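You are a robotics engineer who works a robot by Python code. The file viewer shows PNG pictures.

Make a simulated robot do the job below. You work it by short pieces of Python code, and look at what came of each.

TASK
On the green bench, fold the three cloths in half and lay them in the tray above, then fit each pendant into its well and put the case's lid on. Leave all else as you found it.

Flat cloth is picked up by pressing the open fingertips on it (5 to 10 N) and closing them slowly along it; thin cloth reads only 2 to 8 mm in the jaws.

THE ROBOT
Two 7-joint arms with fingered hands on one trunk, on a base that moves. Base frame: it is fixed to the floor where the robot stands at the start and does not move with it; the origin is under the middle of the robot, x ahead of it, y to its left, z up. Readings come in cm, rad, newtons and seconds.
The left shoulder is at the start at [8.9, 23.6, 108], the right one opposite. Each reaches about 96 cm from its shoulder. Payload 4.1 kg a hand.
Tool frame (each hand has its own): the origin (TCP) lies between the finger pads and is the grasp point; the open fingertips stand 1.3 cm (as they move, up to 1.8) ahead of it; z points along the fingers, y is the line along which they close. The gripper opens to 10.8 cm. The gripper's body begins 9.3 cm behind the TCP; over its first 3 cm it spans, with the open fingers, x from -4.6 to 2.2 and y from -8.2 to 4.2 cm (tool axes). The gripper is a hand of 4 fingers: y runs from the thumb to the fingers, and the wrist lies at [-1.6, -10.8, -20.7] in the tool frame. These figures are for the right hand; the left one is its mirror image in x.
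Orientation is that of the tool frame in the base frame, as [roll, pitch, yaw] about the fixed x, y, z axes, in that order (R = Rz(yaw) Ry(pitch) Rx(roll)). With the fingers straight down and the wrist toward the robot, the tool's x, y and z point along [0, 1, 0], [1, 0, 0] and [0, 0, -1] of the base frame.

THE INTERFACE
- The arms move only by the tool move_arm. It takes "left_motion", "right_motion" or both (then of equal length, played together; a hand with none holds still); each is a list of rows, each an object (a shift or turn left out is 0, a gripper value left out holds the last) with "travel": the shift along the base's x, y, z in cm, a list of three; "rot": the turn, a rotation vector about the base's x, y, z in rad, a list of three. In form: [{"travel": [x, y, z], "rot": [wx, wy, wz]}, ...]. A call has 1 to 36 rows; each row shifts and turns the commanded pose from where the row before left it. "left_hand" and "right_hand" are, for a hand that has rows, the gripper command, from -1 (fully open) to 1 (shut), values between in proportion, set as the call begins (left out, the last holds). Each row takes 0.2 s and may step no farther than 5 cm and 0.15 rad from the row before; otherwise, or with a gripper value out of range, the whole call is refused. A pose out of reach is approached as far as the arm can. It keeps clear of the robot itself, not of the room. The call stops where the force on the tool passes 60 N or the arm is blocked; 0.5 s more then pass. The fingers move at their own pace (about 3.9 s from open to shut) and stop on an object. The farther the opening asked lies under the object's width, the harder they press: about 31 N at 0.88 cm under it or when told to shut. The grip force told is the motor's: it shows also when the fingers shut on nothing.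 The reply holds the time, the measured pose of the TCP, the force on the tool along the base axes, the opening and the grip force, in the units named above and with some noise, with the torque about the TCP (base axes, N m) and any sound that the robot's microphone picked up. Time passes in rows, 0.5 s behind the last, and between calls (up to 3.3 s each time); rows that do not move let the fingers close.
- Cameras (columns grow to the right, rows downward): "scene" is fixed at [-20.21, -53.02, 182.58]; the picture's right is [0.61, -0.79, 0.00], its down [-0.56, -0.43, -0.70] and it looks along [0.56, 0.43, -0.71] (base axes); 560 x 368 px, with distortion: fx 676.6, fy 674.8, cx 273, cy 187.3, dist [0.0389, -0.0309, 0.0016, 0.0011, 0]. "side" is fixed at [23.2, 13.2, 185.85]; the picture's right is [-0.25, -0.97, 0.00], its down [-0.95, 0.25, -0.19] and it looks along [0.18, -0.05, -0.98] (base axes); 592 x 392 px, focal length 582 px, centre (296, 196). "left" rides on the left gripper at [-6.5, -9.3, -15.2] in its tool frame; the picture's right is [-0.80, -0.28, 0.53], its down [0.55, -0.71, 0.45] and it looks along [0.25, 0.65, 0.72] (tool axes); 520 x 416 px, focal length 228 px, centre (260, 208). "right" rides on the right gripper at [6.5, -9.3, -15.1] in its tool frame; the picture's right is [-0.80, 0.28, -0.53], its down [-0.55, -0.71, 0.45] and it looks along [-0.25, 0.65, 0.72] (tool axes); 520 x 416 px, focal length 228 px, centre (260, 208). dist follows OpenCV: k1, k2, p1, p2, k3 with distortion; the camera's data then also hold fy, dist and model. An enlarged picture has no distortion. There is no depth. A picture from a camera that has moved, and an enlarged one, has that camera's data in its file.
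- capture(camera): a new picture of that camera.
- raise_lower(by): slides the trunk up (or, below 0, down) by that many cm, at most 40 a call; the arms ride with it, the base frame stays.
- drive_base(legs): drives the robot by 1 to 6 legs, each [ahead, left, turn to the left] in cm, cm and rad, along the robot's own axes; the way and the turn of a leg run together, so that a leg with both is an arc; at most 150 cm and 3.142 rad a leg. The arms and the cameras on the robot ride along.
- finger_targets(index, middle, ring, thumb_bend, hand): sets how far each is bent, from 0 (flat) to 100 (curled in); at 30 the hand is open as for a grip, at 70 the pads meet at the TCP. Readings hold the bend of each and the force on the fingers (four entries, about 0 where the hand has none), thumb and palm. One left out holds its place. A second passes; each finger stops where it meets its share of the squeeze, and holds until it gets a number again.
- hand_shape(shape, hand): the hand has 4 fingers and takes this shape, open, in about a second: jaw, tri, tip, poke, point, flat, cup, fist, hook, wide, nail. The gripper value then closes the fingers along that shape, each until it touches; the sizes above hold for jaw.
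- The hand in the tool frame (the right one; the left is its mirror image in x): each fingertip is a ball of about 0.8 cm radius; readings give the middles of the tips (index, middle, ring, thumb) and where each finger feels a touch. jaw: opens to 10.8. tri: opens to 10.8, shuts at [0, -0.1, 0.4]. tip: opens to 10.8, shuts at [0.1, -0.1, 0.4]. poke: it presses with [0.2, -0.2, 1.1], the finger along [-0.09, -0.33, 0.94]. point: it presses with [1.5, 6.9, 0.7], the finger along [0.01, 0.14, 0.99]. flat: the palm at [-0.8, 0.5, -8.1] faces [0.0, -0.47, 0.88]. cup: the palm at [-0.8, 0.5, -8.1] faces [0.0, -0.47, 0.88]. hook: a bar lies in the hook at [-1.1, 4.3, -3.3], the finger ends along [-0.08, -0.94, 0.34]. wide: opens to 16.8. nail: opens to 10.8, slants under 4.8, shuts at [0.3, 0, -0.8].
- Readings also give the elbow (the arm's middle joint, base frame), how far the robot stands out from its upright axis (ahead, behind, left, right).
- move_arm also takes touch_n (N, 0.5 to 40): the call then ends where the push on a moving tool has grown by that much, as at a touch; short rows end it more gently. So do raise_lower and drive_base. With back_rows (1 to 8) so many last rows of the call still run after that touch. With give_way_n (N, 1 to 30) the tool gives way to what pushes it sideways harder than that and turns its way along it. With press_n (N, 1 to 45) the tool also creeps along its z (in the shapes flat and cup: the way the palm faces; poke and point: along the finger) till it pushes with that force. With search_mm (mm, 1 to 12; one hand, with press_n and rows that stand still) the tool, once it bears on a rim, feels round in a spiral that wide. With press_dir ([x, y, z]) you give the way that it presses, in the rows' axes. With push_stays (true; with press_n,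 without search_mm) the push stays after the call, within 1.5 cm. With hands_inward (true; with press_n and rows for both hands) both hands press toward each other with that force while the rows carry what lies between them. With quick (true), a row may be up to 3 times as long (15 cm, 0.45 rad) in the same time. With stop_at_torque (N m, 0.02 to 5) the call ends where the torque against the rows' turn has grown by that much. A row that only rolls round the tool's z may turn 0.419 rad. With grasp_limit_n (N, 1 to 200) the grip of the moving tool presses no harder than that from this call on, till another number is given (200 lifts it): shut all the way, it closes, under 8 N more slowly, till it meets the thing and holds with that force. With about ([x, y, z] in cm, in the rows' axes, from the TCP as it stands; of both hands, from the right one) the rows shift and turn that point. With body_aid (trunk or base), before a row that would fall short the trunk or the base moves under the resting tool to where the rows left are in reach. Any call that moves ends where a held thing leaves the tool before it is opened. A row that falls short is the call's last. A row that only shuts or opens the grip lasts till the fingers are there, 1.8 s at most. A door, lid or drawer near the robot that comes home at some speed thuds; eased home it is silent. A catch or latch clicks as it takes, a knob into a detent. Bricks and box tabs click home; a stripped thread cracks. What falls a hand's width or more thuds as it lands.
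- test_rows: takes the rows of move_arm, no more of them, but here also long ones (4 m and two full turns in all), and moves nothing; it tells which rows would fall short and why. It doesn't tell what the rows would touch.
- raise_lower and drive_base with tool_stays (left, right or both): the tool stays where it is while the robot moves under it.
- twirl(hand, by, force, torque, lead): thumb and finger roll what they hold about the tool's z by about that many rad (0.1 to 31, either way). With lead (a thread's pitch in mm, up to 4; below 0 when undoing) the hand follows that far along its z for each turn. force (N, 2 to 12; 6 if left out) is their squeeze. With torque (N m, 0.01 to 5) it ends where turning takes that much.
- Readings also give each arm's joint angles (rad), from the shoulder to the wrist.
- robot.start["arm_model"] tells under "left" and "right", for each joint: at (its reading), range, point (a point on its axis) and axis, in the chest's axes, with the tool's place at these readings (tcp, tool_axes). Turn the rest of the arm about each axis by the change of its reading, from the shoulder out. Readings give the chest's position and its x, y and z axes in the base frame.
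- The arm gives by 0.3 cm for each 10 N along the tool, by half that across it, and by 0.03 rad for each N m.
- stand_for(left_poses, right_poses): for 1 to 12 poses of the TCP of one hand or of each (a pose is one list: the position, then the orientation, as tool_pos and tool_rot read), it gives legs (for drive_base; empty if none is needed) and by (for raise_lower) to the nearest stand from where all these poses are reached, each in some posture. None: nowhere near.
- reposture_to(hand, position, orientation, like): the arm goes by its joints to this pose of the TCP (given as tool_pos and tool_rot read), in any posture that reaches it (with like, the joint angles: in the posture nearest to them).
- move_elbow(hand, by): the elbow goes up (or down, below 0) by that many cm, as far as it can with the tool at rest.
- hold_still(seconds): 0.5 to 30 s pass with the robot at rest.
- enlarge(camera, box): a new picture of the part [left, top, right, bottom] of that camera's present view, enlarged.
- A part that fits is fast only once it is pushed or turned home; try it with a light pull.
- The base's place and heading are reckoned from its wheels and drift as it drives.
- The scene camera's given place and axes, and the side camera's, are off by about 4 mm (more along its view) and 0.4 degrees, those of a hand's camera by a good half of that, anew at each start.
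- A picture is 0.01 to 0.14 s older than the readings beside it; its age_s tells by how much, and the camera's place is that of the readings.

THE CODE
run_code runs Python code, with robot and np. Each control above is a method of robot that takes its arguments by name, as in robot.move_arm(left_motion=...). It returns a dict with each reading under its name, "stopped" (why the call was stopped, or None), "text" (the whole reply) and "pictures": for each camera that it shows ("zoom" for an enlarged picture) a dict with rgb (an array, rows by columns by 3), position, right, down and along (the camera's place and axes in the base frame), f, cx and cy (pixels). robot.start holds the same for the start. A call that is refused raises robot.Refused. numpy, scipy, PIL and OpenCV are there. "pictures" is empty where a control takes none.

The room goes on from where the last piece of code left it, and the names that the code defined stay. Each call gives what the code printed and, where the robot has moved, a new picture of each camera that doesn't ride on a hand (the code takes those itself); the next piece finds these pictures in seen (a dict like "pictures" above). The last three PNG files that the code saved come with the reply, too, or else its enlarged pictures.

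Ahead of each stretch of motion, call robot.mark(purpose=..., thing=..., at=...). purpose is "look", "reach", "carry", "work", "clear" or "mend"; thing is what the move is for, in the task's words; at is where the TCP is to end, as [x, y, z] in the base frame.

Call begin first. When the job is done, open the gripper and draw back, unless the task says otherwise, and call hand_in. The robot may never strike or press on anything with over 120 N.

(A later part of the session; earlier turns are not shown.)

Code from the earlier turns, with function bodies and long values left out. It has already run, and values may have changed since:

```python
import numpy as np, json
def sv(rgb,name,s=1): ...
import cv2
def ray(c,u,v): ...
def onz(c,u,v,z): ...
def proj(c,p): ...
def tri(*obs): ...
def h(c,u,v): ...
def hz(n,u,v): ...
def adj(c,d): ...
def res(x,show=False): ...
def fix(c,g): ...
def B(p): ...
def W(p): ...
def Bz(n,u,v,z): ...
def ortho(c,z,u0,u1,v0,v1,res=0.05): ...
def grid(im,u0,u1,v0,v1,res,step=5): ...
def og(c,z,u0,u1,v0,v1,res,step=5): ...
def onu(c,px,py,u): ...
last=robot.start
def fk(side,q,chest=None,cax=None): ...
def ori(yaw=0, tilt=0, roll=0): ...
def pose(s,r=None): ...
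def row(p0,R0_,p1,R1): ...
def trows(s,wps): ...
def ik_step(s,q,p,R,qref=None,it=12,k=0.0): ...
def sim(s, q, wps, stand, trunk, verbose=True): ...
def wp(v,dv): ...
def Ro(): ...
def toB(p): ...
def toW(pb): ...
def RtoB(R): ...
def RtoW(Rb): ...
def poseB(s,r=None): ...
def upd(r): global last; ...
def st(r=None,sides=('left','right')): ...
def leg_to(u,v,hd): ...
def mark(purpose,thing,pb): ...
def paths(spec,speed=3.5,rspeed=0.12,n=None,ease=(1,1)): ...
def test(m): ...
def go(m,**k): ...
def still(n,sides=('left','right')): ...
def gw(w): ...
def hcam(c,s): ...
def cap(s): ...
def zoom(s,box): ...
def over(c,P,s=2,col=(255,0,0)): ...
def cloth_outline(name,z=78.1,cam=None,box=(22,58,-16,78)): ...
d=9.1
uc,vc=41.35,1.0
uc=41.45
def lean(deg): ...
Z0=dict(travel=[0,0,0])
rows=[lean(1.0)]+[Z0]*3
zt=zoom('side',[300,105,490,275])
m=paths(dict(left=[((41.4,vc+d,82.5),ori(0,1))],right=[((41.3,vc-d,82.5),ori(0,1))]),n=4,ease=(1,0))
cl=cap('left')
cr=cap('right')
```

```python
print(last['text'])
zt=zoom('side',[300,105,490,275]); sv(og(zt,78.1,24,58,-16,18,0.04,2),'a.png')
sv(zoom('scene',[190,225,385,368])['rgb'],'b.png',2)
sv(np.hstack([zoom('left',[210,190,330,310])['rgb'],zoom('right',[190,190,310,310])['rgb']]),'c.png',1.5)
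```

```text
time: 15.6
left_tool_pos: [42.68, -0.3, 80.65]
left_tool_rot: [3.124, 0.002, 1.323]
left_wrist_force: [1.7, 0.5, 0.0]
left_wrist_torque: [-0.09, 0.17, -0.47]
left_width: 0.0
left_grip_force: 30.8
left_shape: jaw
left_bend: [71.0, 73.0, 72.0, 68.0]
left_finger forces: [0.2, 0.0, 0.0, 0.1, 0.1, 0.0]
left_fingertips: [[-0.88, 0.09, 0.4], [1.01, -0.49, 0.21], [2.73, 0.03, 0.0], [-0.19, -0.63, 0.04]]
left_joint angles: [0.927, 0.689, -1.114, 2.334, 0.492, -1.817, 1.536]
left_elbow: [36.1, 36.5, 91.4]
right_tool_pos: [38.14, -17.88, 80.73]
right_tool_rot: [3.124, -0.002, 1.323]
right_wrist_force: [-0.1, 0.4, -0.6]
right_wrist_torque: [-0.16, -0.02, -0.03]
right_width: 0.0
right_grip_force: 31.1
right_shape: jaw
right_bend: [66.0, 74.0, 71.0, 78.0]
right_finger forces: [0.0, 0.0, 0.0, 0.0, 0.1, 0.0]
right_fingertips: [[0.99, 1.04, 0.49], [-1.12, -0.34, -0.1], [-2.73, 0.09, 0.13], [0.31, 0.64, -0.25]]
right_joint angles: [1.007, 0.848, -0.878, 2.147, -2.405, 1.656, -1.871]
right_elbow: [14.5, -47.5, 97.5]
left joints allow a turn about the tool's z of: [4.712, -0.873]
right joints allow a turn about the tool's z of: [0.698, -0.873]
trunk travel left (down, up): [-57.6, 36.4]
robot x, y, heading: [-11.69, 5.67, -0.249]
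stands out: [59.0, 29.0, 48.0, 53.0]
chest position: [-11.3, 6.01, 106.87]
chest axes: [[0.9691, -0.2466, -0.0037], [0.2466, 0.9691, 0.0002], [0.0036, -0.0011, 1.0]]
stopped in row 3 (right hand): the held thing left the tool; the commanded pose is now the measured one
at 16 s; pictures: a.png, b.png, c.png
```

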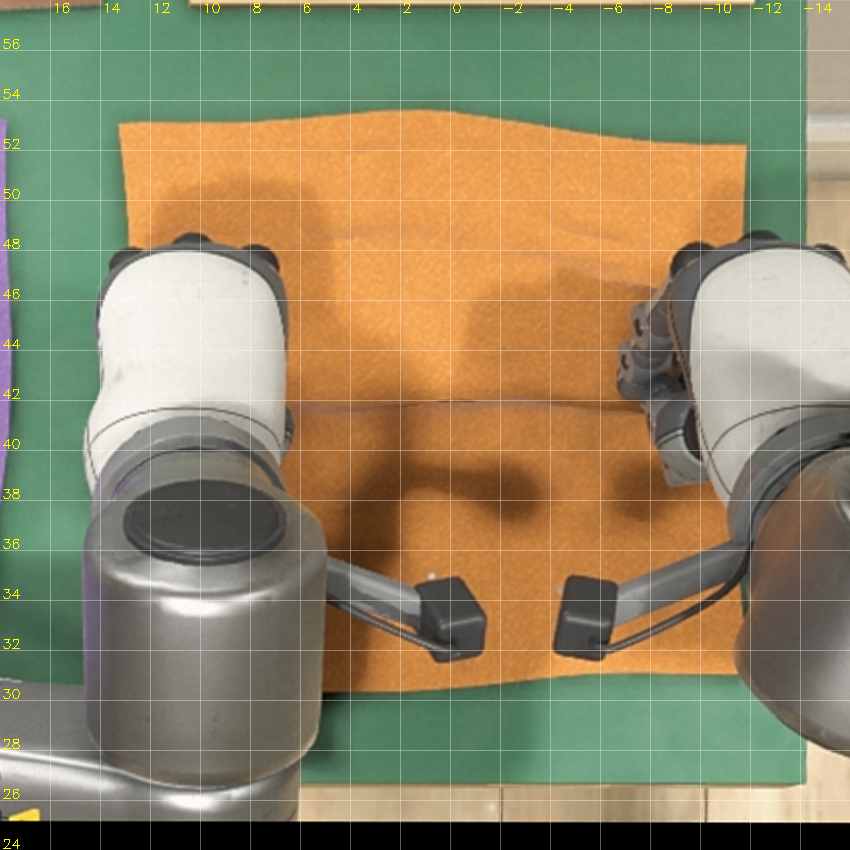

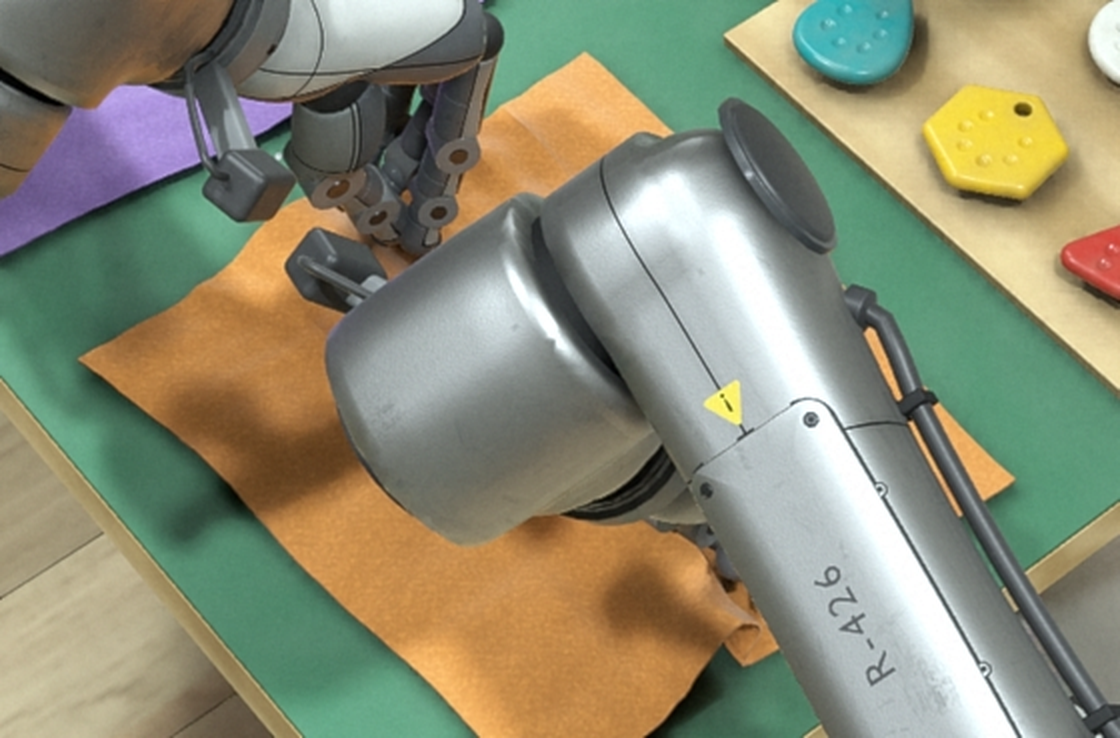

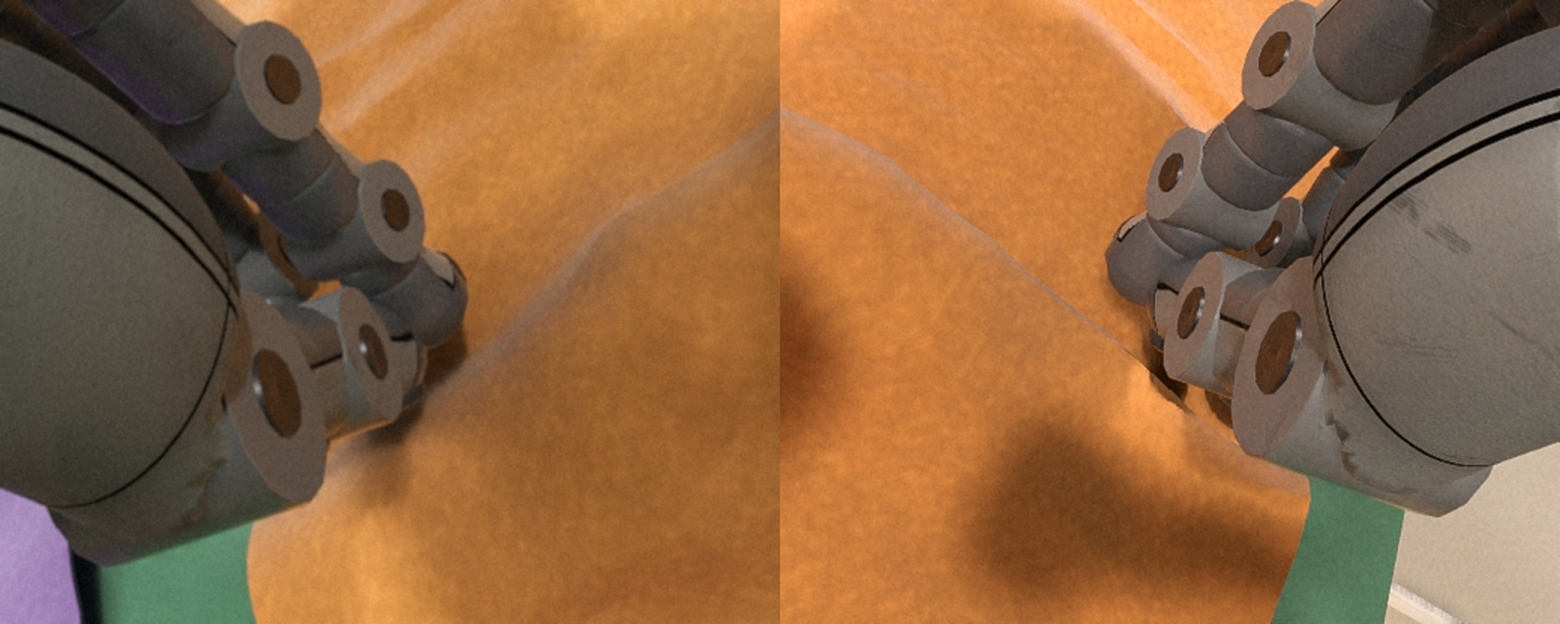

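```python
def zoom_at(s,pb,half):
    c=cap(s); q=proj(c,W(np.array(pb,float)))[0]; H,Wd=c['rgb'].shape[:2]; hw=half; hh=half*H/Wd
    x=np.clip(q[0],hw,Wd-hw); y=np.clip(q[1],hh,H-hh)
    return zoom(s,[x-hw,y-hh,x+hw,y+hh])
def sweep(cams,box,zs,res=0.05,sig=8):
    sc=[]
    for z in zs:
        ims=[]
        for c in cams:
            o=ortho(c,z,*box,res).astype(np.float32); g=o[...,0]+o[...,1]; val=(g>0).astype(np.float32)
            g=cv2.GaussianBlur(g,(0,0),1.2)-cv2.GaussianBlur(g,(0,0),5); g=g/np.sqrt(cv2.GaussianBlur(g*g,(0,0),sig)+1e-3); ims.append(g*cv2.erode(val,np.ones((15,15))))
        s=0
        for i in range(len(ims)):
            for j in range(i): s=s+cv2.GaussianBlur(ims[i]*ims[j],(0,0),sigmaX=sig*2.5,sigmaY=sig)
        sc.append(s)
    return np.array(sc)
cL=zoom_at('left',(42,1,79),150); cR=zoom_at('right',(42,1,79),150)
zs=np.arange(77,82.6,0.1); box=(30,54,-7,9)
sc=sweep([cL,cR],box,zs)
rowsim=[]
for v in (6,3,0,-3,-5):
    a=sc[:,::-1,int((box[3]-v)/.05)][::-1]; a=np.clip(a/0.5,0,1)*255; a=cv2.resize(a.astype(np.uint8),(a.shape[1]*2,a.shape[0]*4)); a=cv2.cvtColor(a,cv2.COLOR_GRAY2RGB)
    for u in range(30,54,2): cv2.putText(a,str(u),(int((u-30)*40),12),0,.4,(255,255,0),1)
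    for z in (78,80,82): cv2.line(a,(0,int((zs[-1]-z)*40)),(960,int((zs[-1]-z)*40)),(255,0,0),1)
    cv2.putText(a,'v=%g'%v,(5,40),0,.6,(0,255,0),1); rowsim.append(a)
sv(np.vstack(rowsim),'a.png'); sv(np.hstack([cL['rgb'],cR['rgb']]),'b.png',1.5)
sv(zoom('scene',[270,315,350,368])['rgb'],'c.png',2)
```

```text
at 16 s; pictures: a.png, b.png, c.png
```

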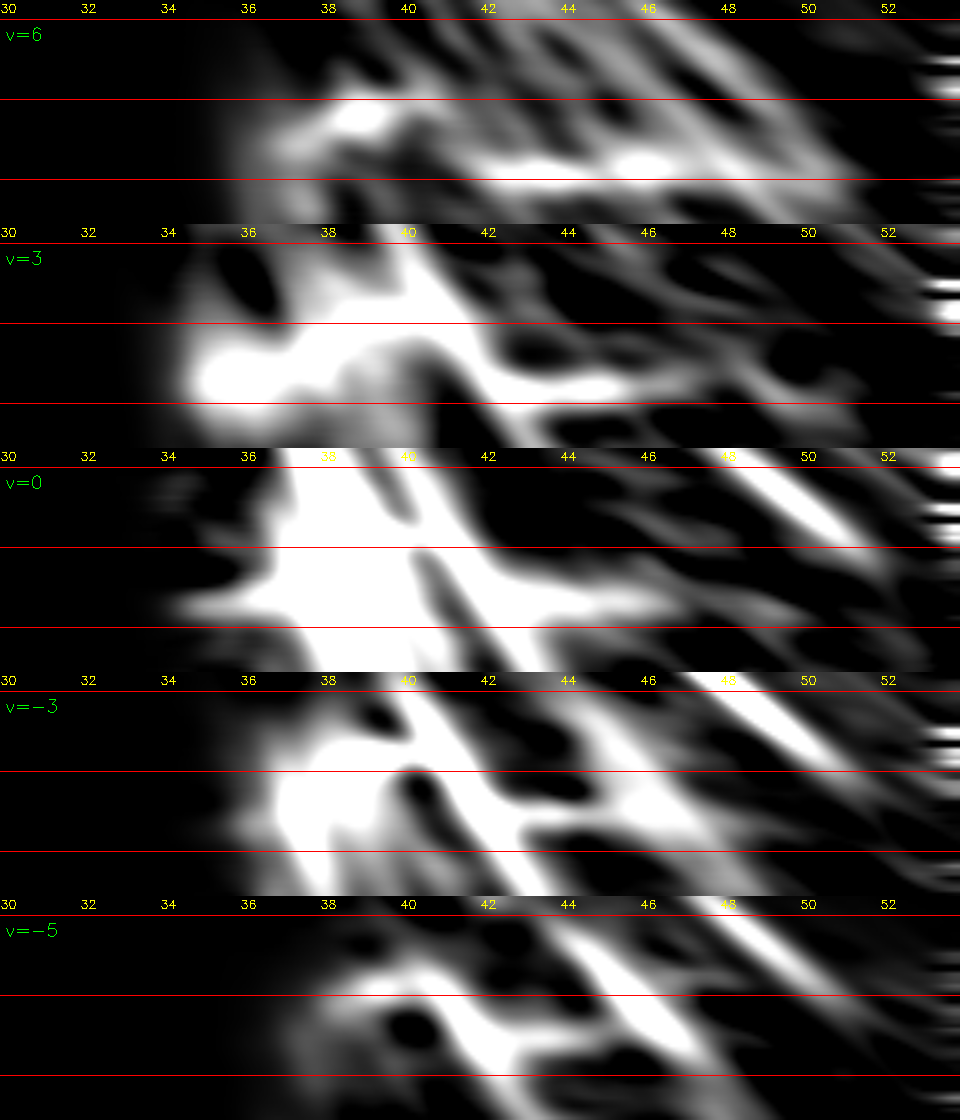

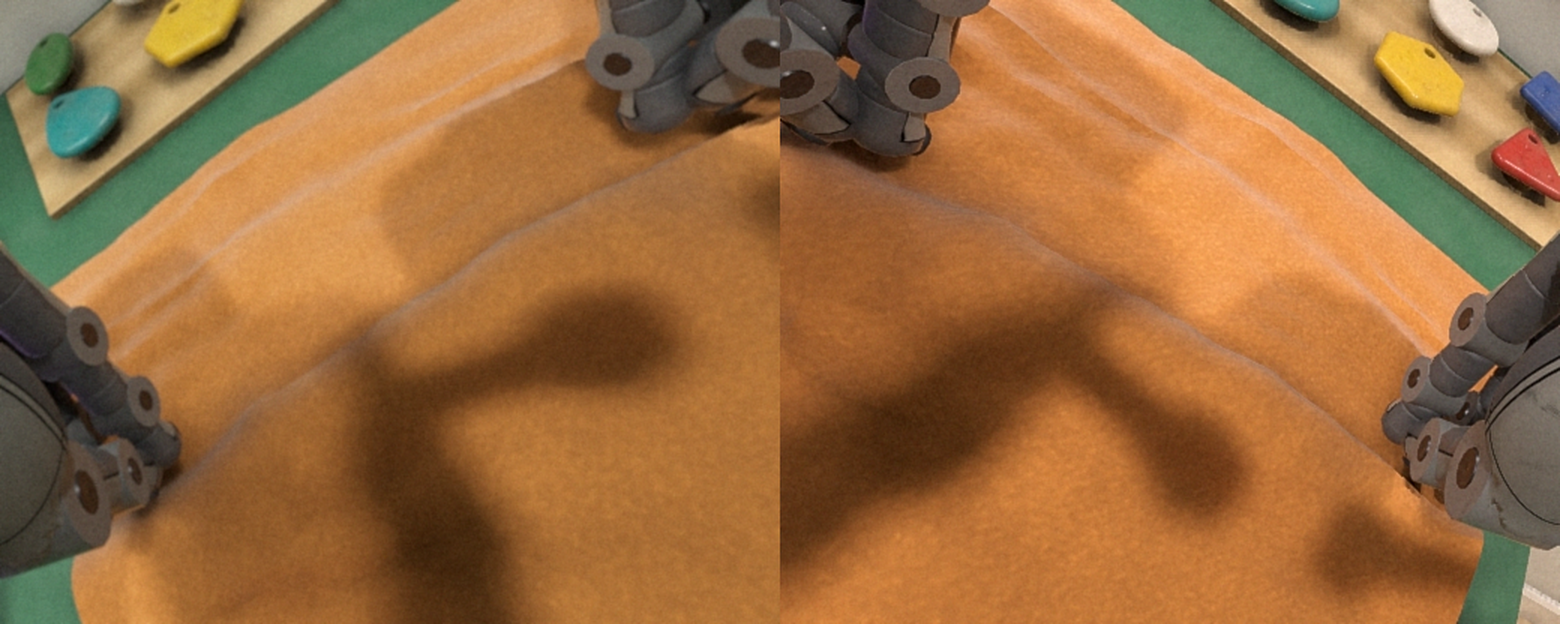

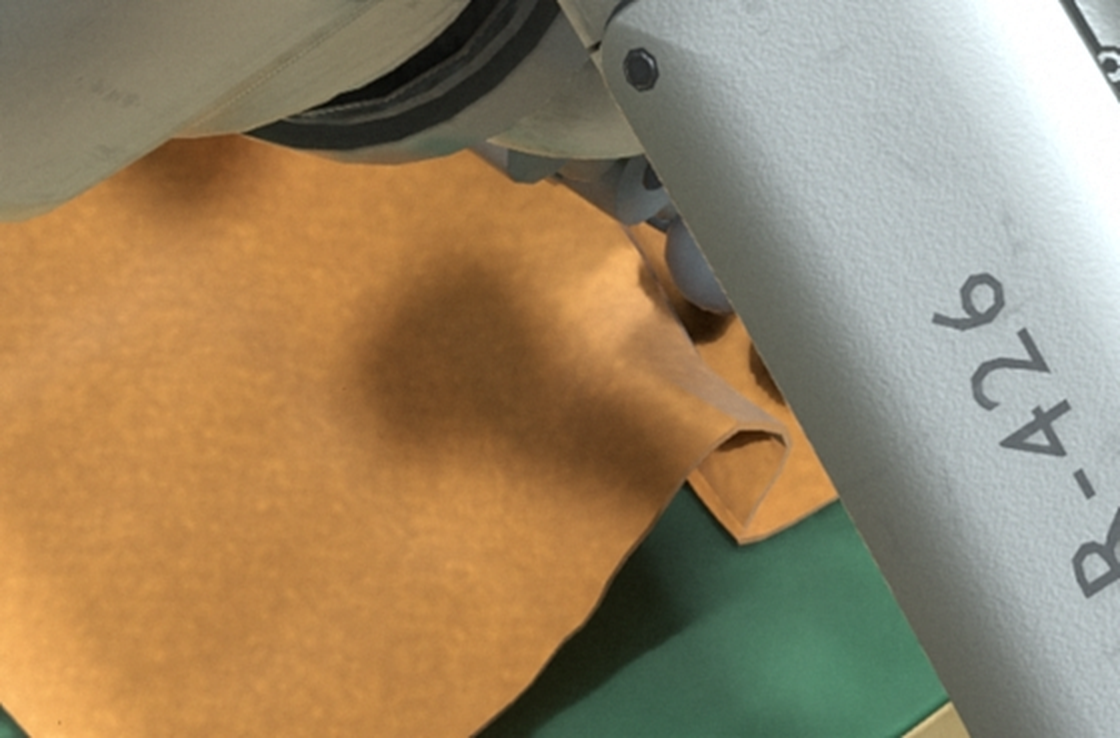

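```python
mark('mend','orange cloth',(41.6,vc-d,79.3))
m=paths(dict(left=[((41.65,vc+d,82.6),ori(0,1))],right=[((41.6,vc-d,82.6),ori(0,1))]),n=2,ease=(0,0))
for k in m: m[k]=m[k]+[Z0]*8
go(m,left_hand=gw(7.6),right_hand=gw(6.2)); st()
m=paths(dict(left=[((41.65,vc+d,79.0),ori(0,1))],right=[((41.6,vc-d,79.0),ori(0,1))]),n=8,ease=(0,0))
go(m,touch_n=6); st()
zt=zoom('side',[300,105,490,275]); sv(og(zt,78.1,24,58,-16,18,0.04,2),'a.png')
sv(np.hstack([zoom('left',[190,160,370,340])['rgb'],zoom('right',[150,160,330,340])['rgb']]),'b.png',1.5)
sv(zoom('scene',[250,290,370,368])['rgb'],'c.png',2)
```

```text
t 18.4 stopped: None base [-11.7, 5.67, -0.249] chest z 106.88
left [41.68 10.05 82.57] rot [-0.11 -1.01 -0.03] F [0.0, 0.2, 1.0] w 7.38 g 0.0 ff [0.1, 0.1, 0.0, 0.0, 0.0, 0.0] 
    q [0.956, 0.686, -1.077, 2.344, 0.539, -1.848, 1.532] elbow [27. 44. 92.] tips [[-0.8, 4.37, 0.38], [1.01, 4.57, 0.36], [2.81, 4.65, 0.16], [0.46, -4.56, 0.16]]
right [41.59 -8.1  82.53] rot [ 0.11 -1.01 -0.03] F [-1.1, -0.3, -1.9] w 6.22 g 0.1 ff [0.1, 0.0, 0.0, 0.0, 0.0, 0.0] 
    q [1.038, 0.857, -0.857, 2.145, -2.365, 1.674, -1.878] elbow [ 26. -43.  99.] tips [[0.92, 3.95, 0.48], [-1.01, 3.89, 0.5], [-2.78, 3.92, -0.05], [-0.45, -3.94, 0.28]]
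t 20.8 stopped: stopped in row 8 (right hand): the force on the tool changed by as much as was asked; the commanded pose now lies on the row's line, as far along as the tool got base [-11.7, 5.67, -0.249] chest z 106.87
left [41.65 10.2  79.32] rot [ 0.   -1.01  0.09] F [1.6, -1.9, 2.0] w 7.72 g 0.1 ff [0.0, 0.0, 0.0, 0.0, 0.0, 0.0] 
    q [0.902, 0.684, -1.124, 2.313, 0.459, -1.796, 1.524] elbow [25. 44. 90.] tips [[-0.8, 4.37, 0.38], [1.01, 4.57, 0.36], [2.81, 4.65, 0.16], [0.58, -4.65, 0.28]]
right [41.58 -8.12 79.34] rot [ 0.11 -0.89 -0.03] F [-0.7, -0.4, 2.0] w 6.22 g 0.2 ff [0.1, 0.0, 0.1, 0.0, 0.1, 0.0] 
    q [0.995, 0.848, -0.902, 2.133, -2.426, 1.628, -1.869] elbow [ 25. -43.  97.] tips [[0.92, 3.95, 0.48], [-0.95, 3.97, 0.43], [-2.78, 3.92, -0.05], [-0.45, -3.94, 0.28]]
at 21 s; pictures: scene, side, a.png, b.png, c.png
```

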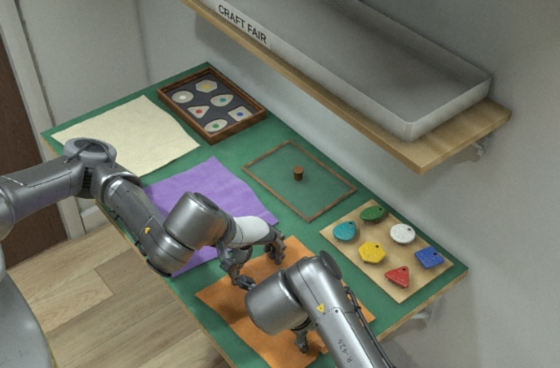

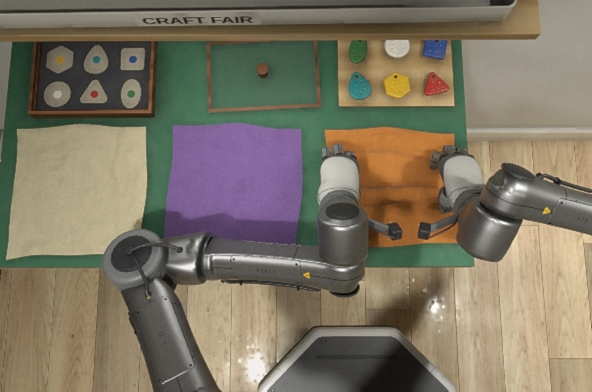

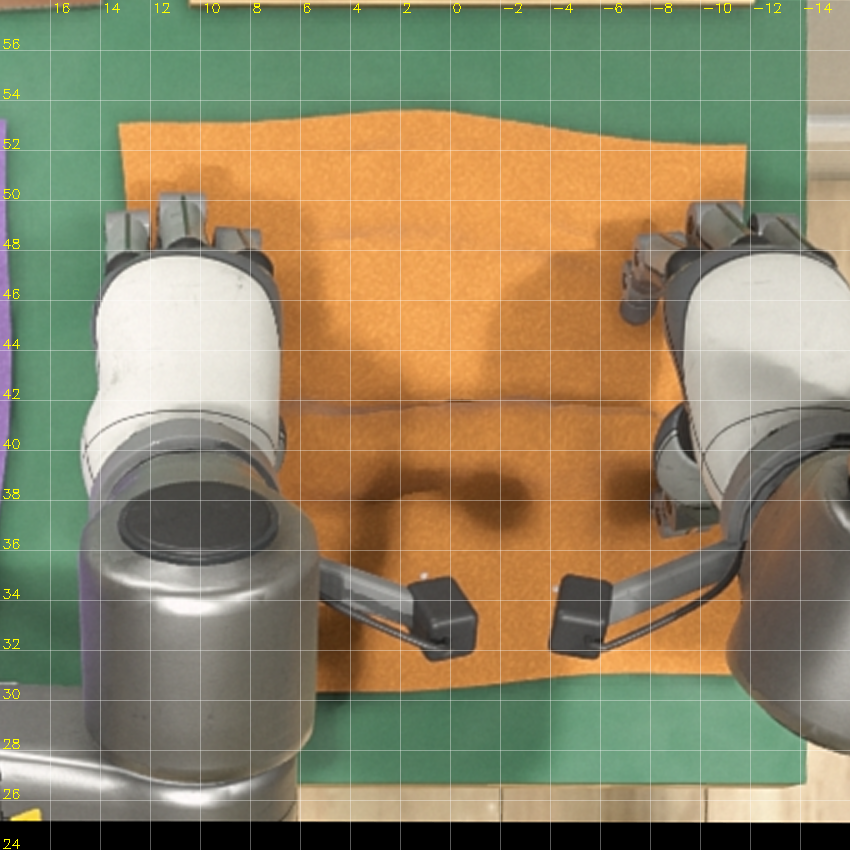

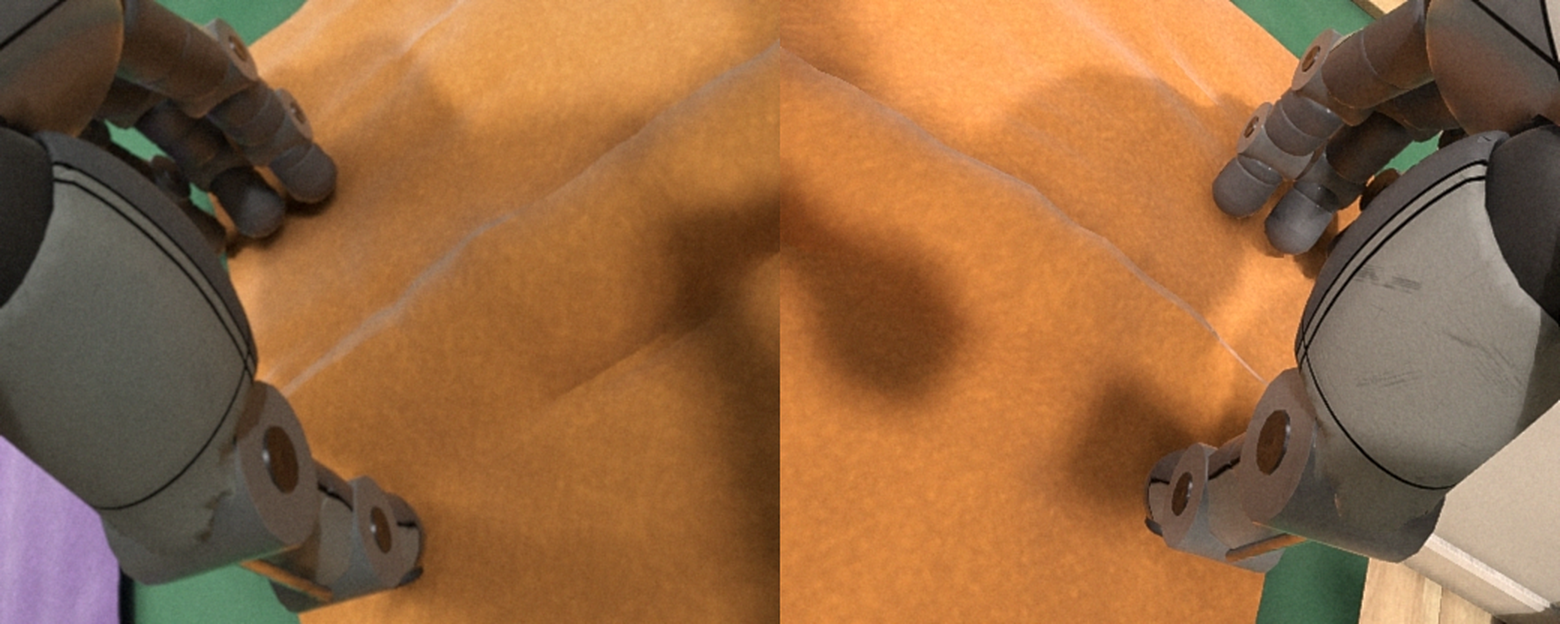

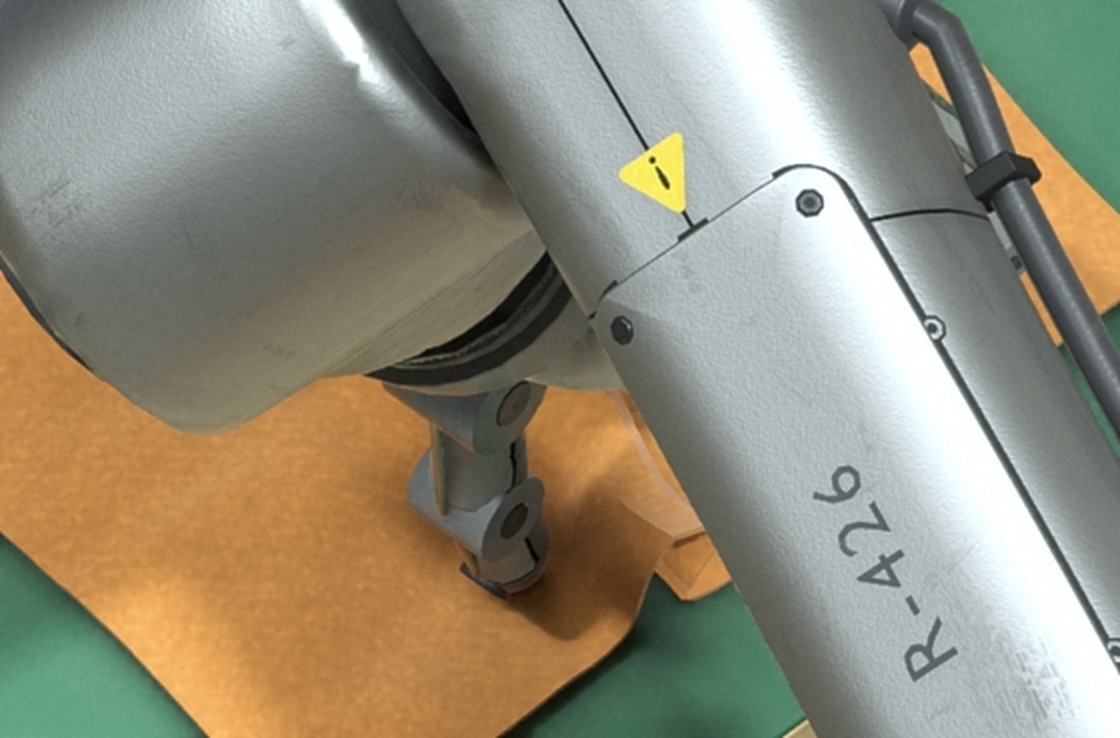

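```python
go(still(3),press_n=7,push_stays=True); st()
mark('work','orange cloth',(41.6,vc-d,79.2))
go(still(18),left_hand=1,right_hand=1,press_n=7,grasp_limit_n=7); st()
def look3():
    zt=zoom('side',[300,105,490,275]); sv(og(zt,78.1,24,58,-16,18,0.04,2),'a.png')
    sv(np.hstack([zoom('left',[190,160,370,340])['rgb'],zoom('right',[150,160,330,340])['rgb']]),'b.png',1.5)
    sv(np.hstack([zoom('left',[380,20,520,160])['rgb'],zoom('right',[0,20,140,160])['rgb']]),'c.png',1.5)
look3()
```

```text
t 21.9 stopped: None base [-11.7, 5.67, -0.249] chest z 106.89
left [41.69 10.16 79.26] rot [-0.   -1.29 -0.14] F [1.4, 0.5, 6.7] w 7.31 g 0.1 ff [0.0, 0.0, 0.0, 0.1, 0.0, 0.0] 
    q [0.901, 0.684, -1.129, 2.309, 0.452, -1.791, 1.52] elbow [25. 44. 90.] tips [[-0.8, 4.37, 0.38], [1.07, 4.5, 0.45], [2.81, 4.65, 0.16], [0.52, -4.65, 0.17]]
right [41.62 -8.1  79.26] rot [ 0.12 -1.01  0.09] F [-1.3, -1.3, 7.1] w 6.14 g 0.1 ff [0.0, 0.1, 0.0, 0.0, 0.1, 0.1] 
    q [0.993, 0.848, -0.904, 2.131, -2.431, 1.625, -1.871] elbow [ 25. -43.  97.] tips [[0.92, 3.95, 0.48], [-0.95, 3.97, 0.43], [-2.78, 3.92, -0.05], [-0.4, -3.98, 0.3]]
t 28.2 stopped: None base [-11.7, 5.67, -0.249] chest z 106.89
left [41.6  10.17 79.32] rot [-0.11 -1.01 -0.03] F [-0.7, -0.8, 8.4] w 0.58 g 6.9 ff [0.0, 0.0, 0.0, 0.1, 0.0, 0.0] 
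    q [0.901, 0.682, -1.124, 2.309, 0.459, -1.794, 1.52] elbow [25. 44. 90.] tips [[-0.87, -0.17, 0.34], [1.01, 1.27, 0.25], [2.73, 0.18, -0.02], [-0.04, -1.6, 0.28]]
right [41.47 -8.09 79.28] rot [ 0.17 -0.84 -0.03] F [-3.0, -0.2, 7.2] w 0.42 g 7.0 ff [0.0, 0.0, 0.1, 0.0, 0.1, 0.1] 
    q [0.995, 0.848, -0.904, 2.131, -2.426, 1.623, -1.869] elbow [ 25. -43.  97.] tips [[0.72, -0.15, 0.26], [-1.03, 0.74, 0.29], [-2.77, 0.03, 0.03], [0.01, -1.63, 0.26]]
at 28 s; pictures: scene, side, a.png, b.png, c.png
```

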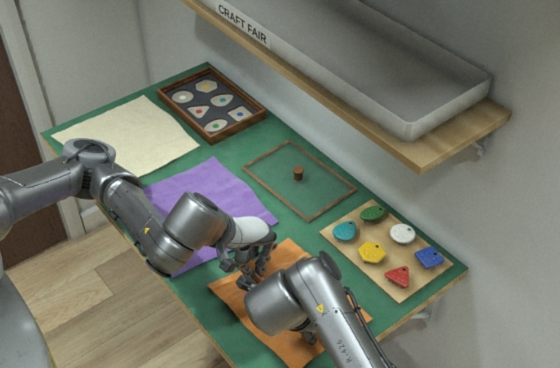

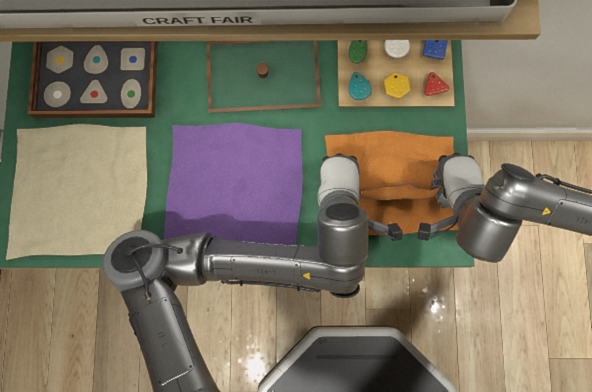

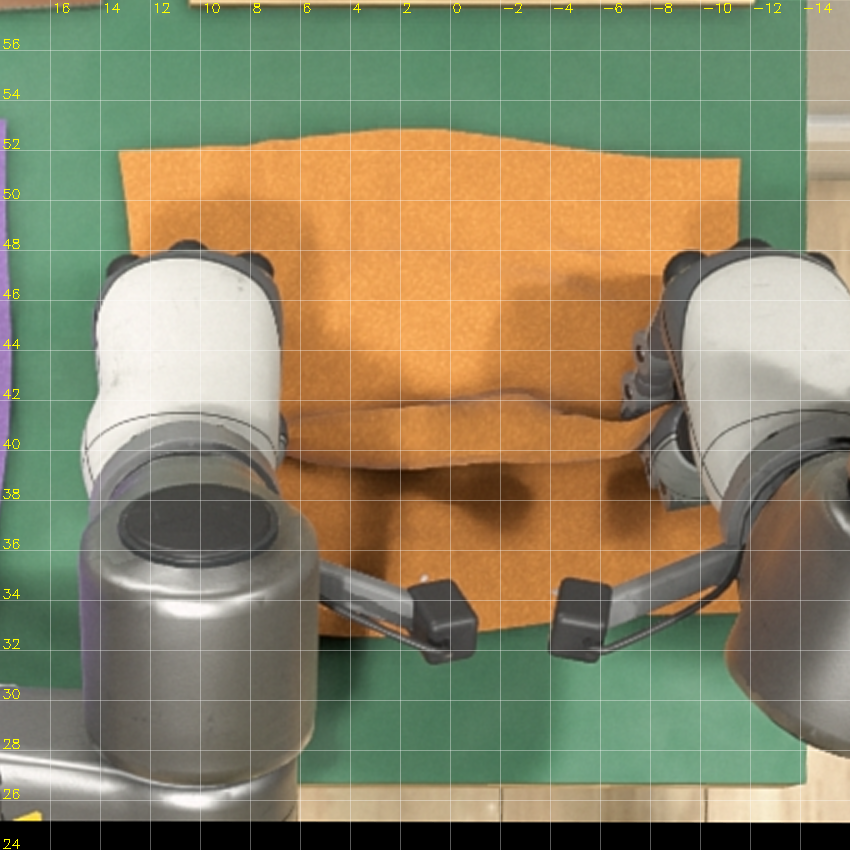

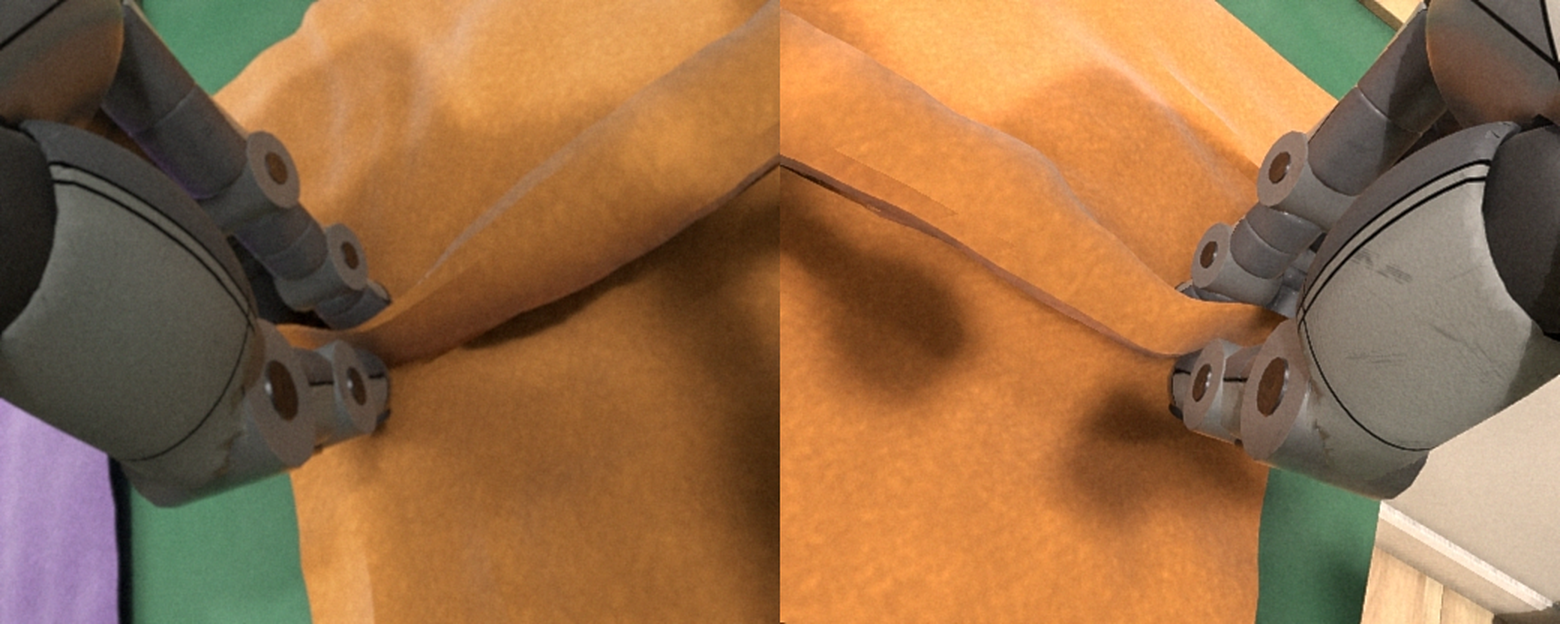

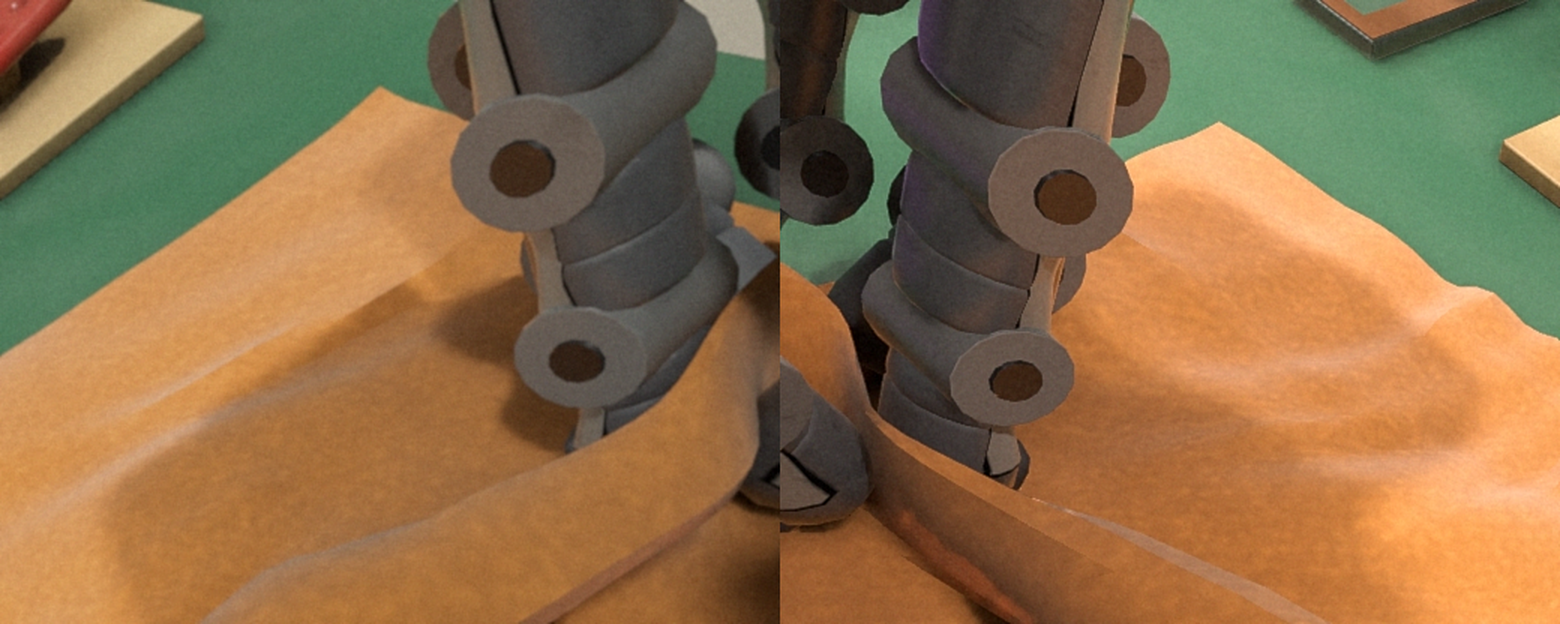

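```python
mark('work','orange cloth',(42,vc-d,93))
m=paths(dict(left=[((42,vc+d+.1,93),ori(0,1))],right=[((42,vc-d-.1,93),ori(0,1))]),speed=1.5)
go(m); st()
cl=cap('left'); cr=cap('right'); sv(np.hstack([cl['rgb'],cr['rgb']]),'b.png',1.5)
sv(zoom('scene',[190,200,400,368])['rgb'],'c.png',2)
```

```text
t 31.0 stopped: None base [-11.7, 5.67, -0.249] chest z 107.01
left [42.08 10.2  92.71] rot [ 0.   -1.12  0.09] F [0.8, 1.1, 0.4] w 0.49 g 6.9 ff [0.0, 0.0, 0.0, 0.1, 0.0, 0.0] 
    q [1.293, 0.838, -1.098, 2.396, 0.908, -1.794, 1.688] elbow [ 30.  45. 106.] tips [[-0.91, 0.13, 0.35], [0.96, 1.1, 0.3], [2.69, 0.04, 0.11], [-0.09, -1.31, 0.21]]
right [42.17 -8.19 92.72] rot [-0.17 -1.29 -0.03] F [0.0, 1.1, -0.5] w 0.17 g 7.0 ff [0.1, 0.0, 0.1, 0.0, 0.0, 0.0] 
    q [1.229, 0.899, -0.784, 2.108, -2.157, 1.761, -1.897] elbow [ 28. -42. 106.] tips [[0.85, 0.02, 0.42], [-1.03, 0.74, 0.29], [-2.77, 0.03, 0.03], [-0.01, -1.28, 0.24]]
at 32 s; pictures: scene, side, b.png, c.png
```

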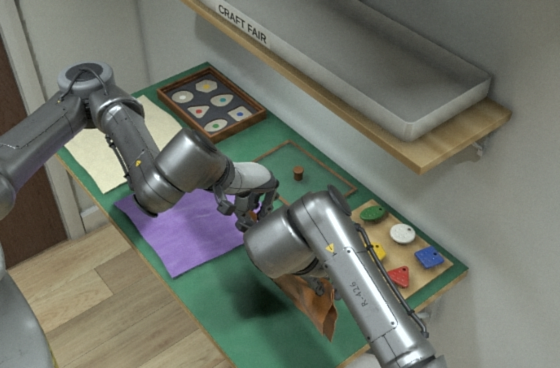

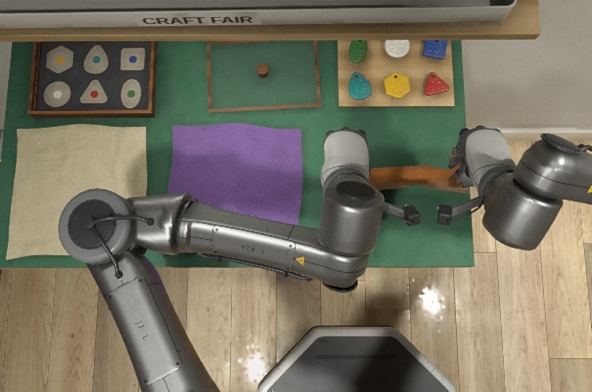

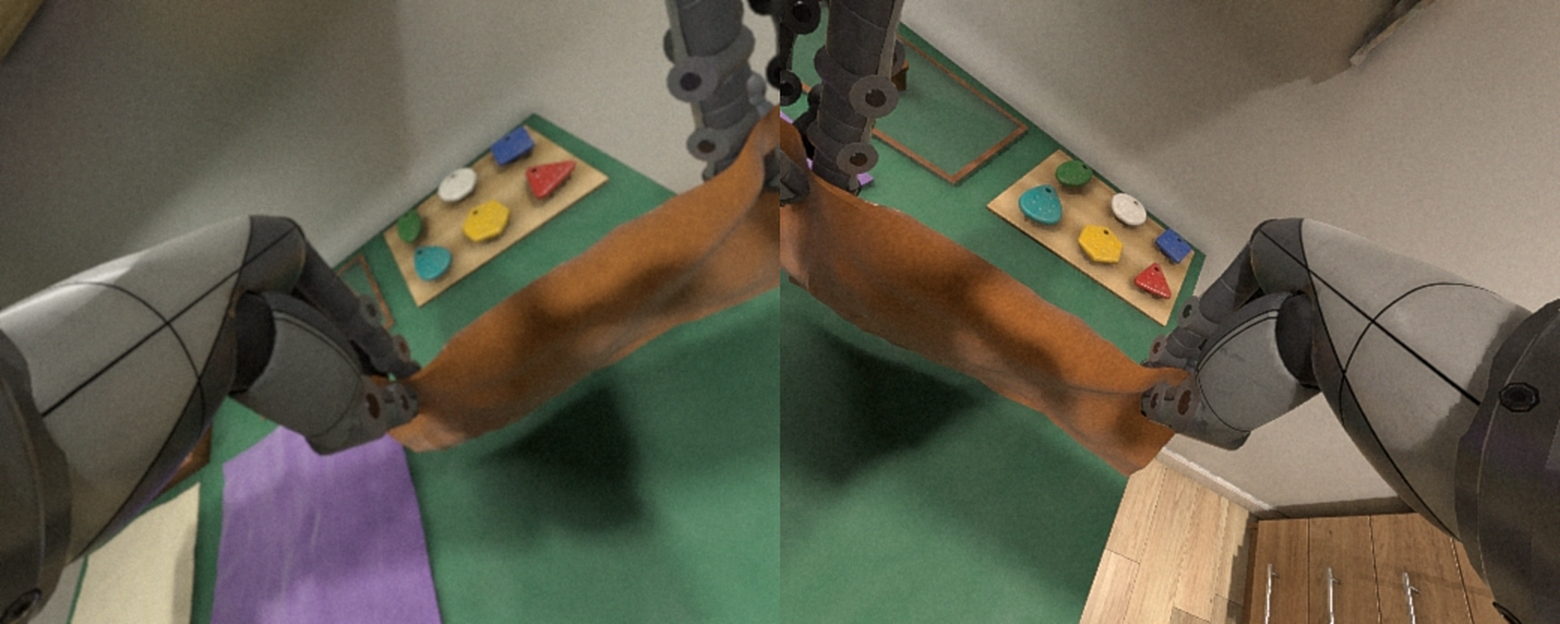

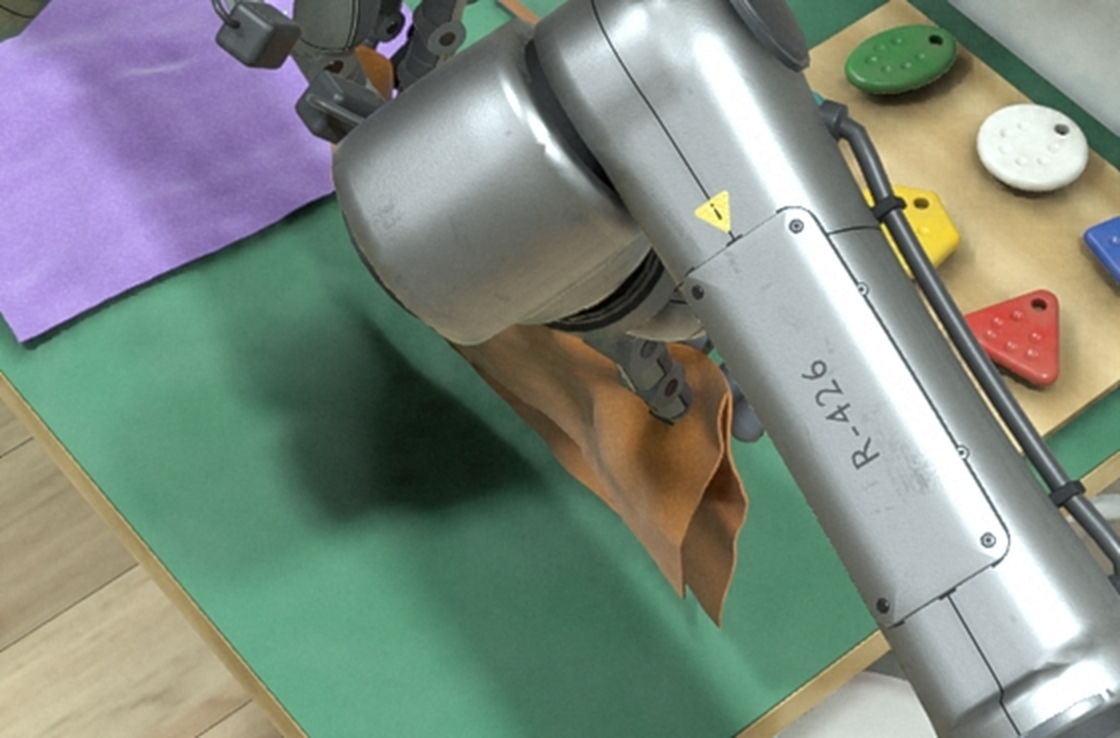

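```python
zs_=zoom('scene',[290,265,370,350]); zr=zoom('right',[170,240,290,336]); zt=zoom('side',[400,140,490,200]); zl=zoom('left',[230,230,350,326])
sv(zs_['rgb'],'a.png',2); sv(np.hstack([zl['rgb'],zr['rgb']]),'b.png',1.5); sv(zt['rgb'],'c.png',1.5)
```

```text
at 32 s; pictures: a.png, b.png, c.png
```

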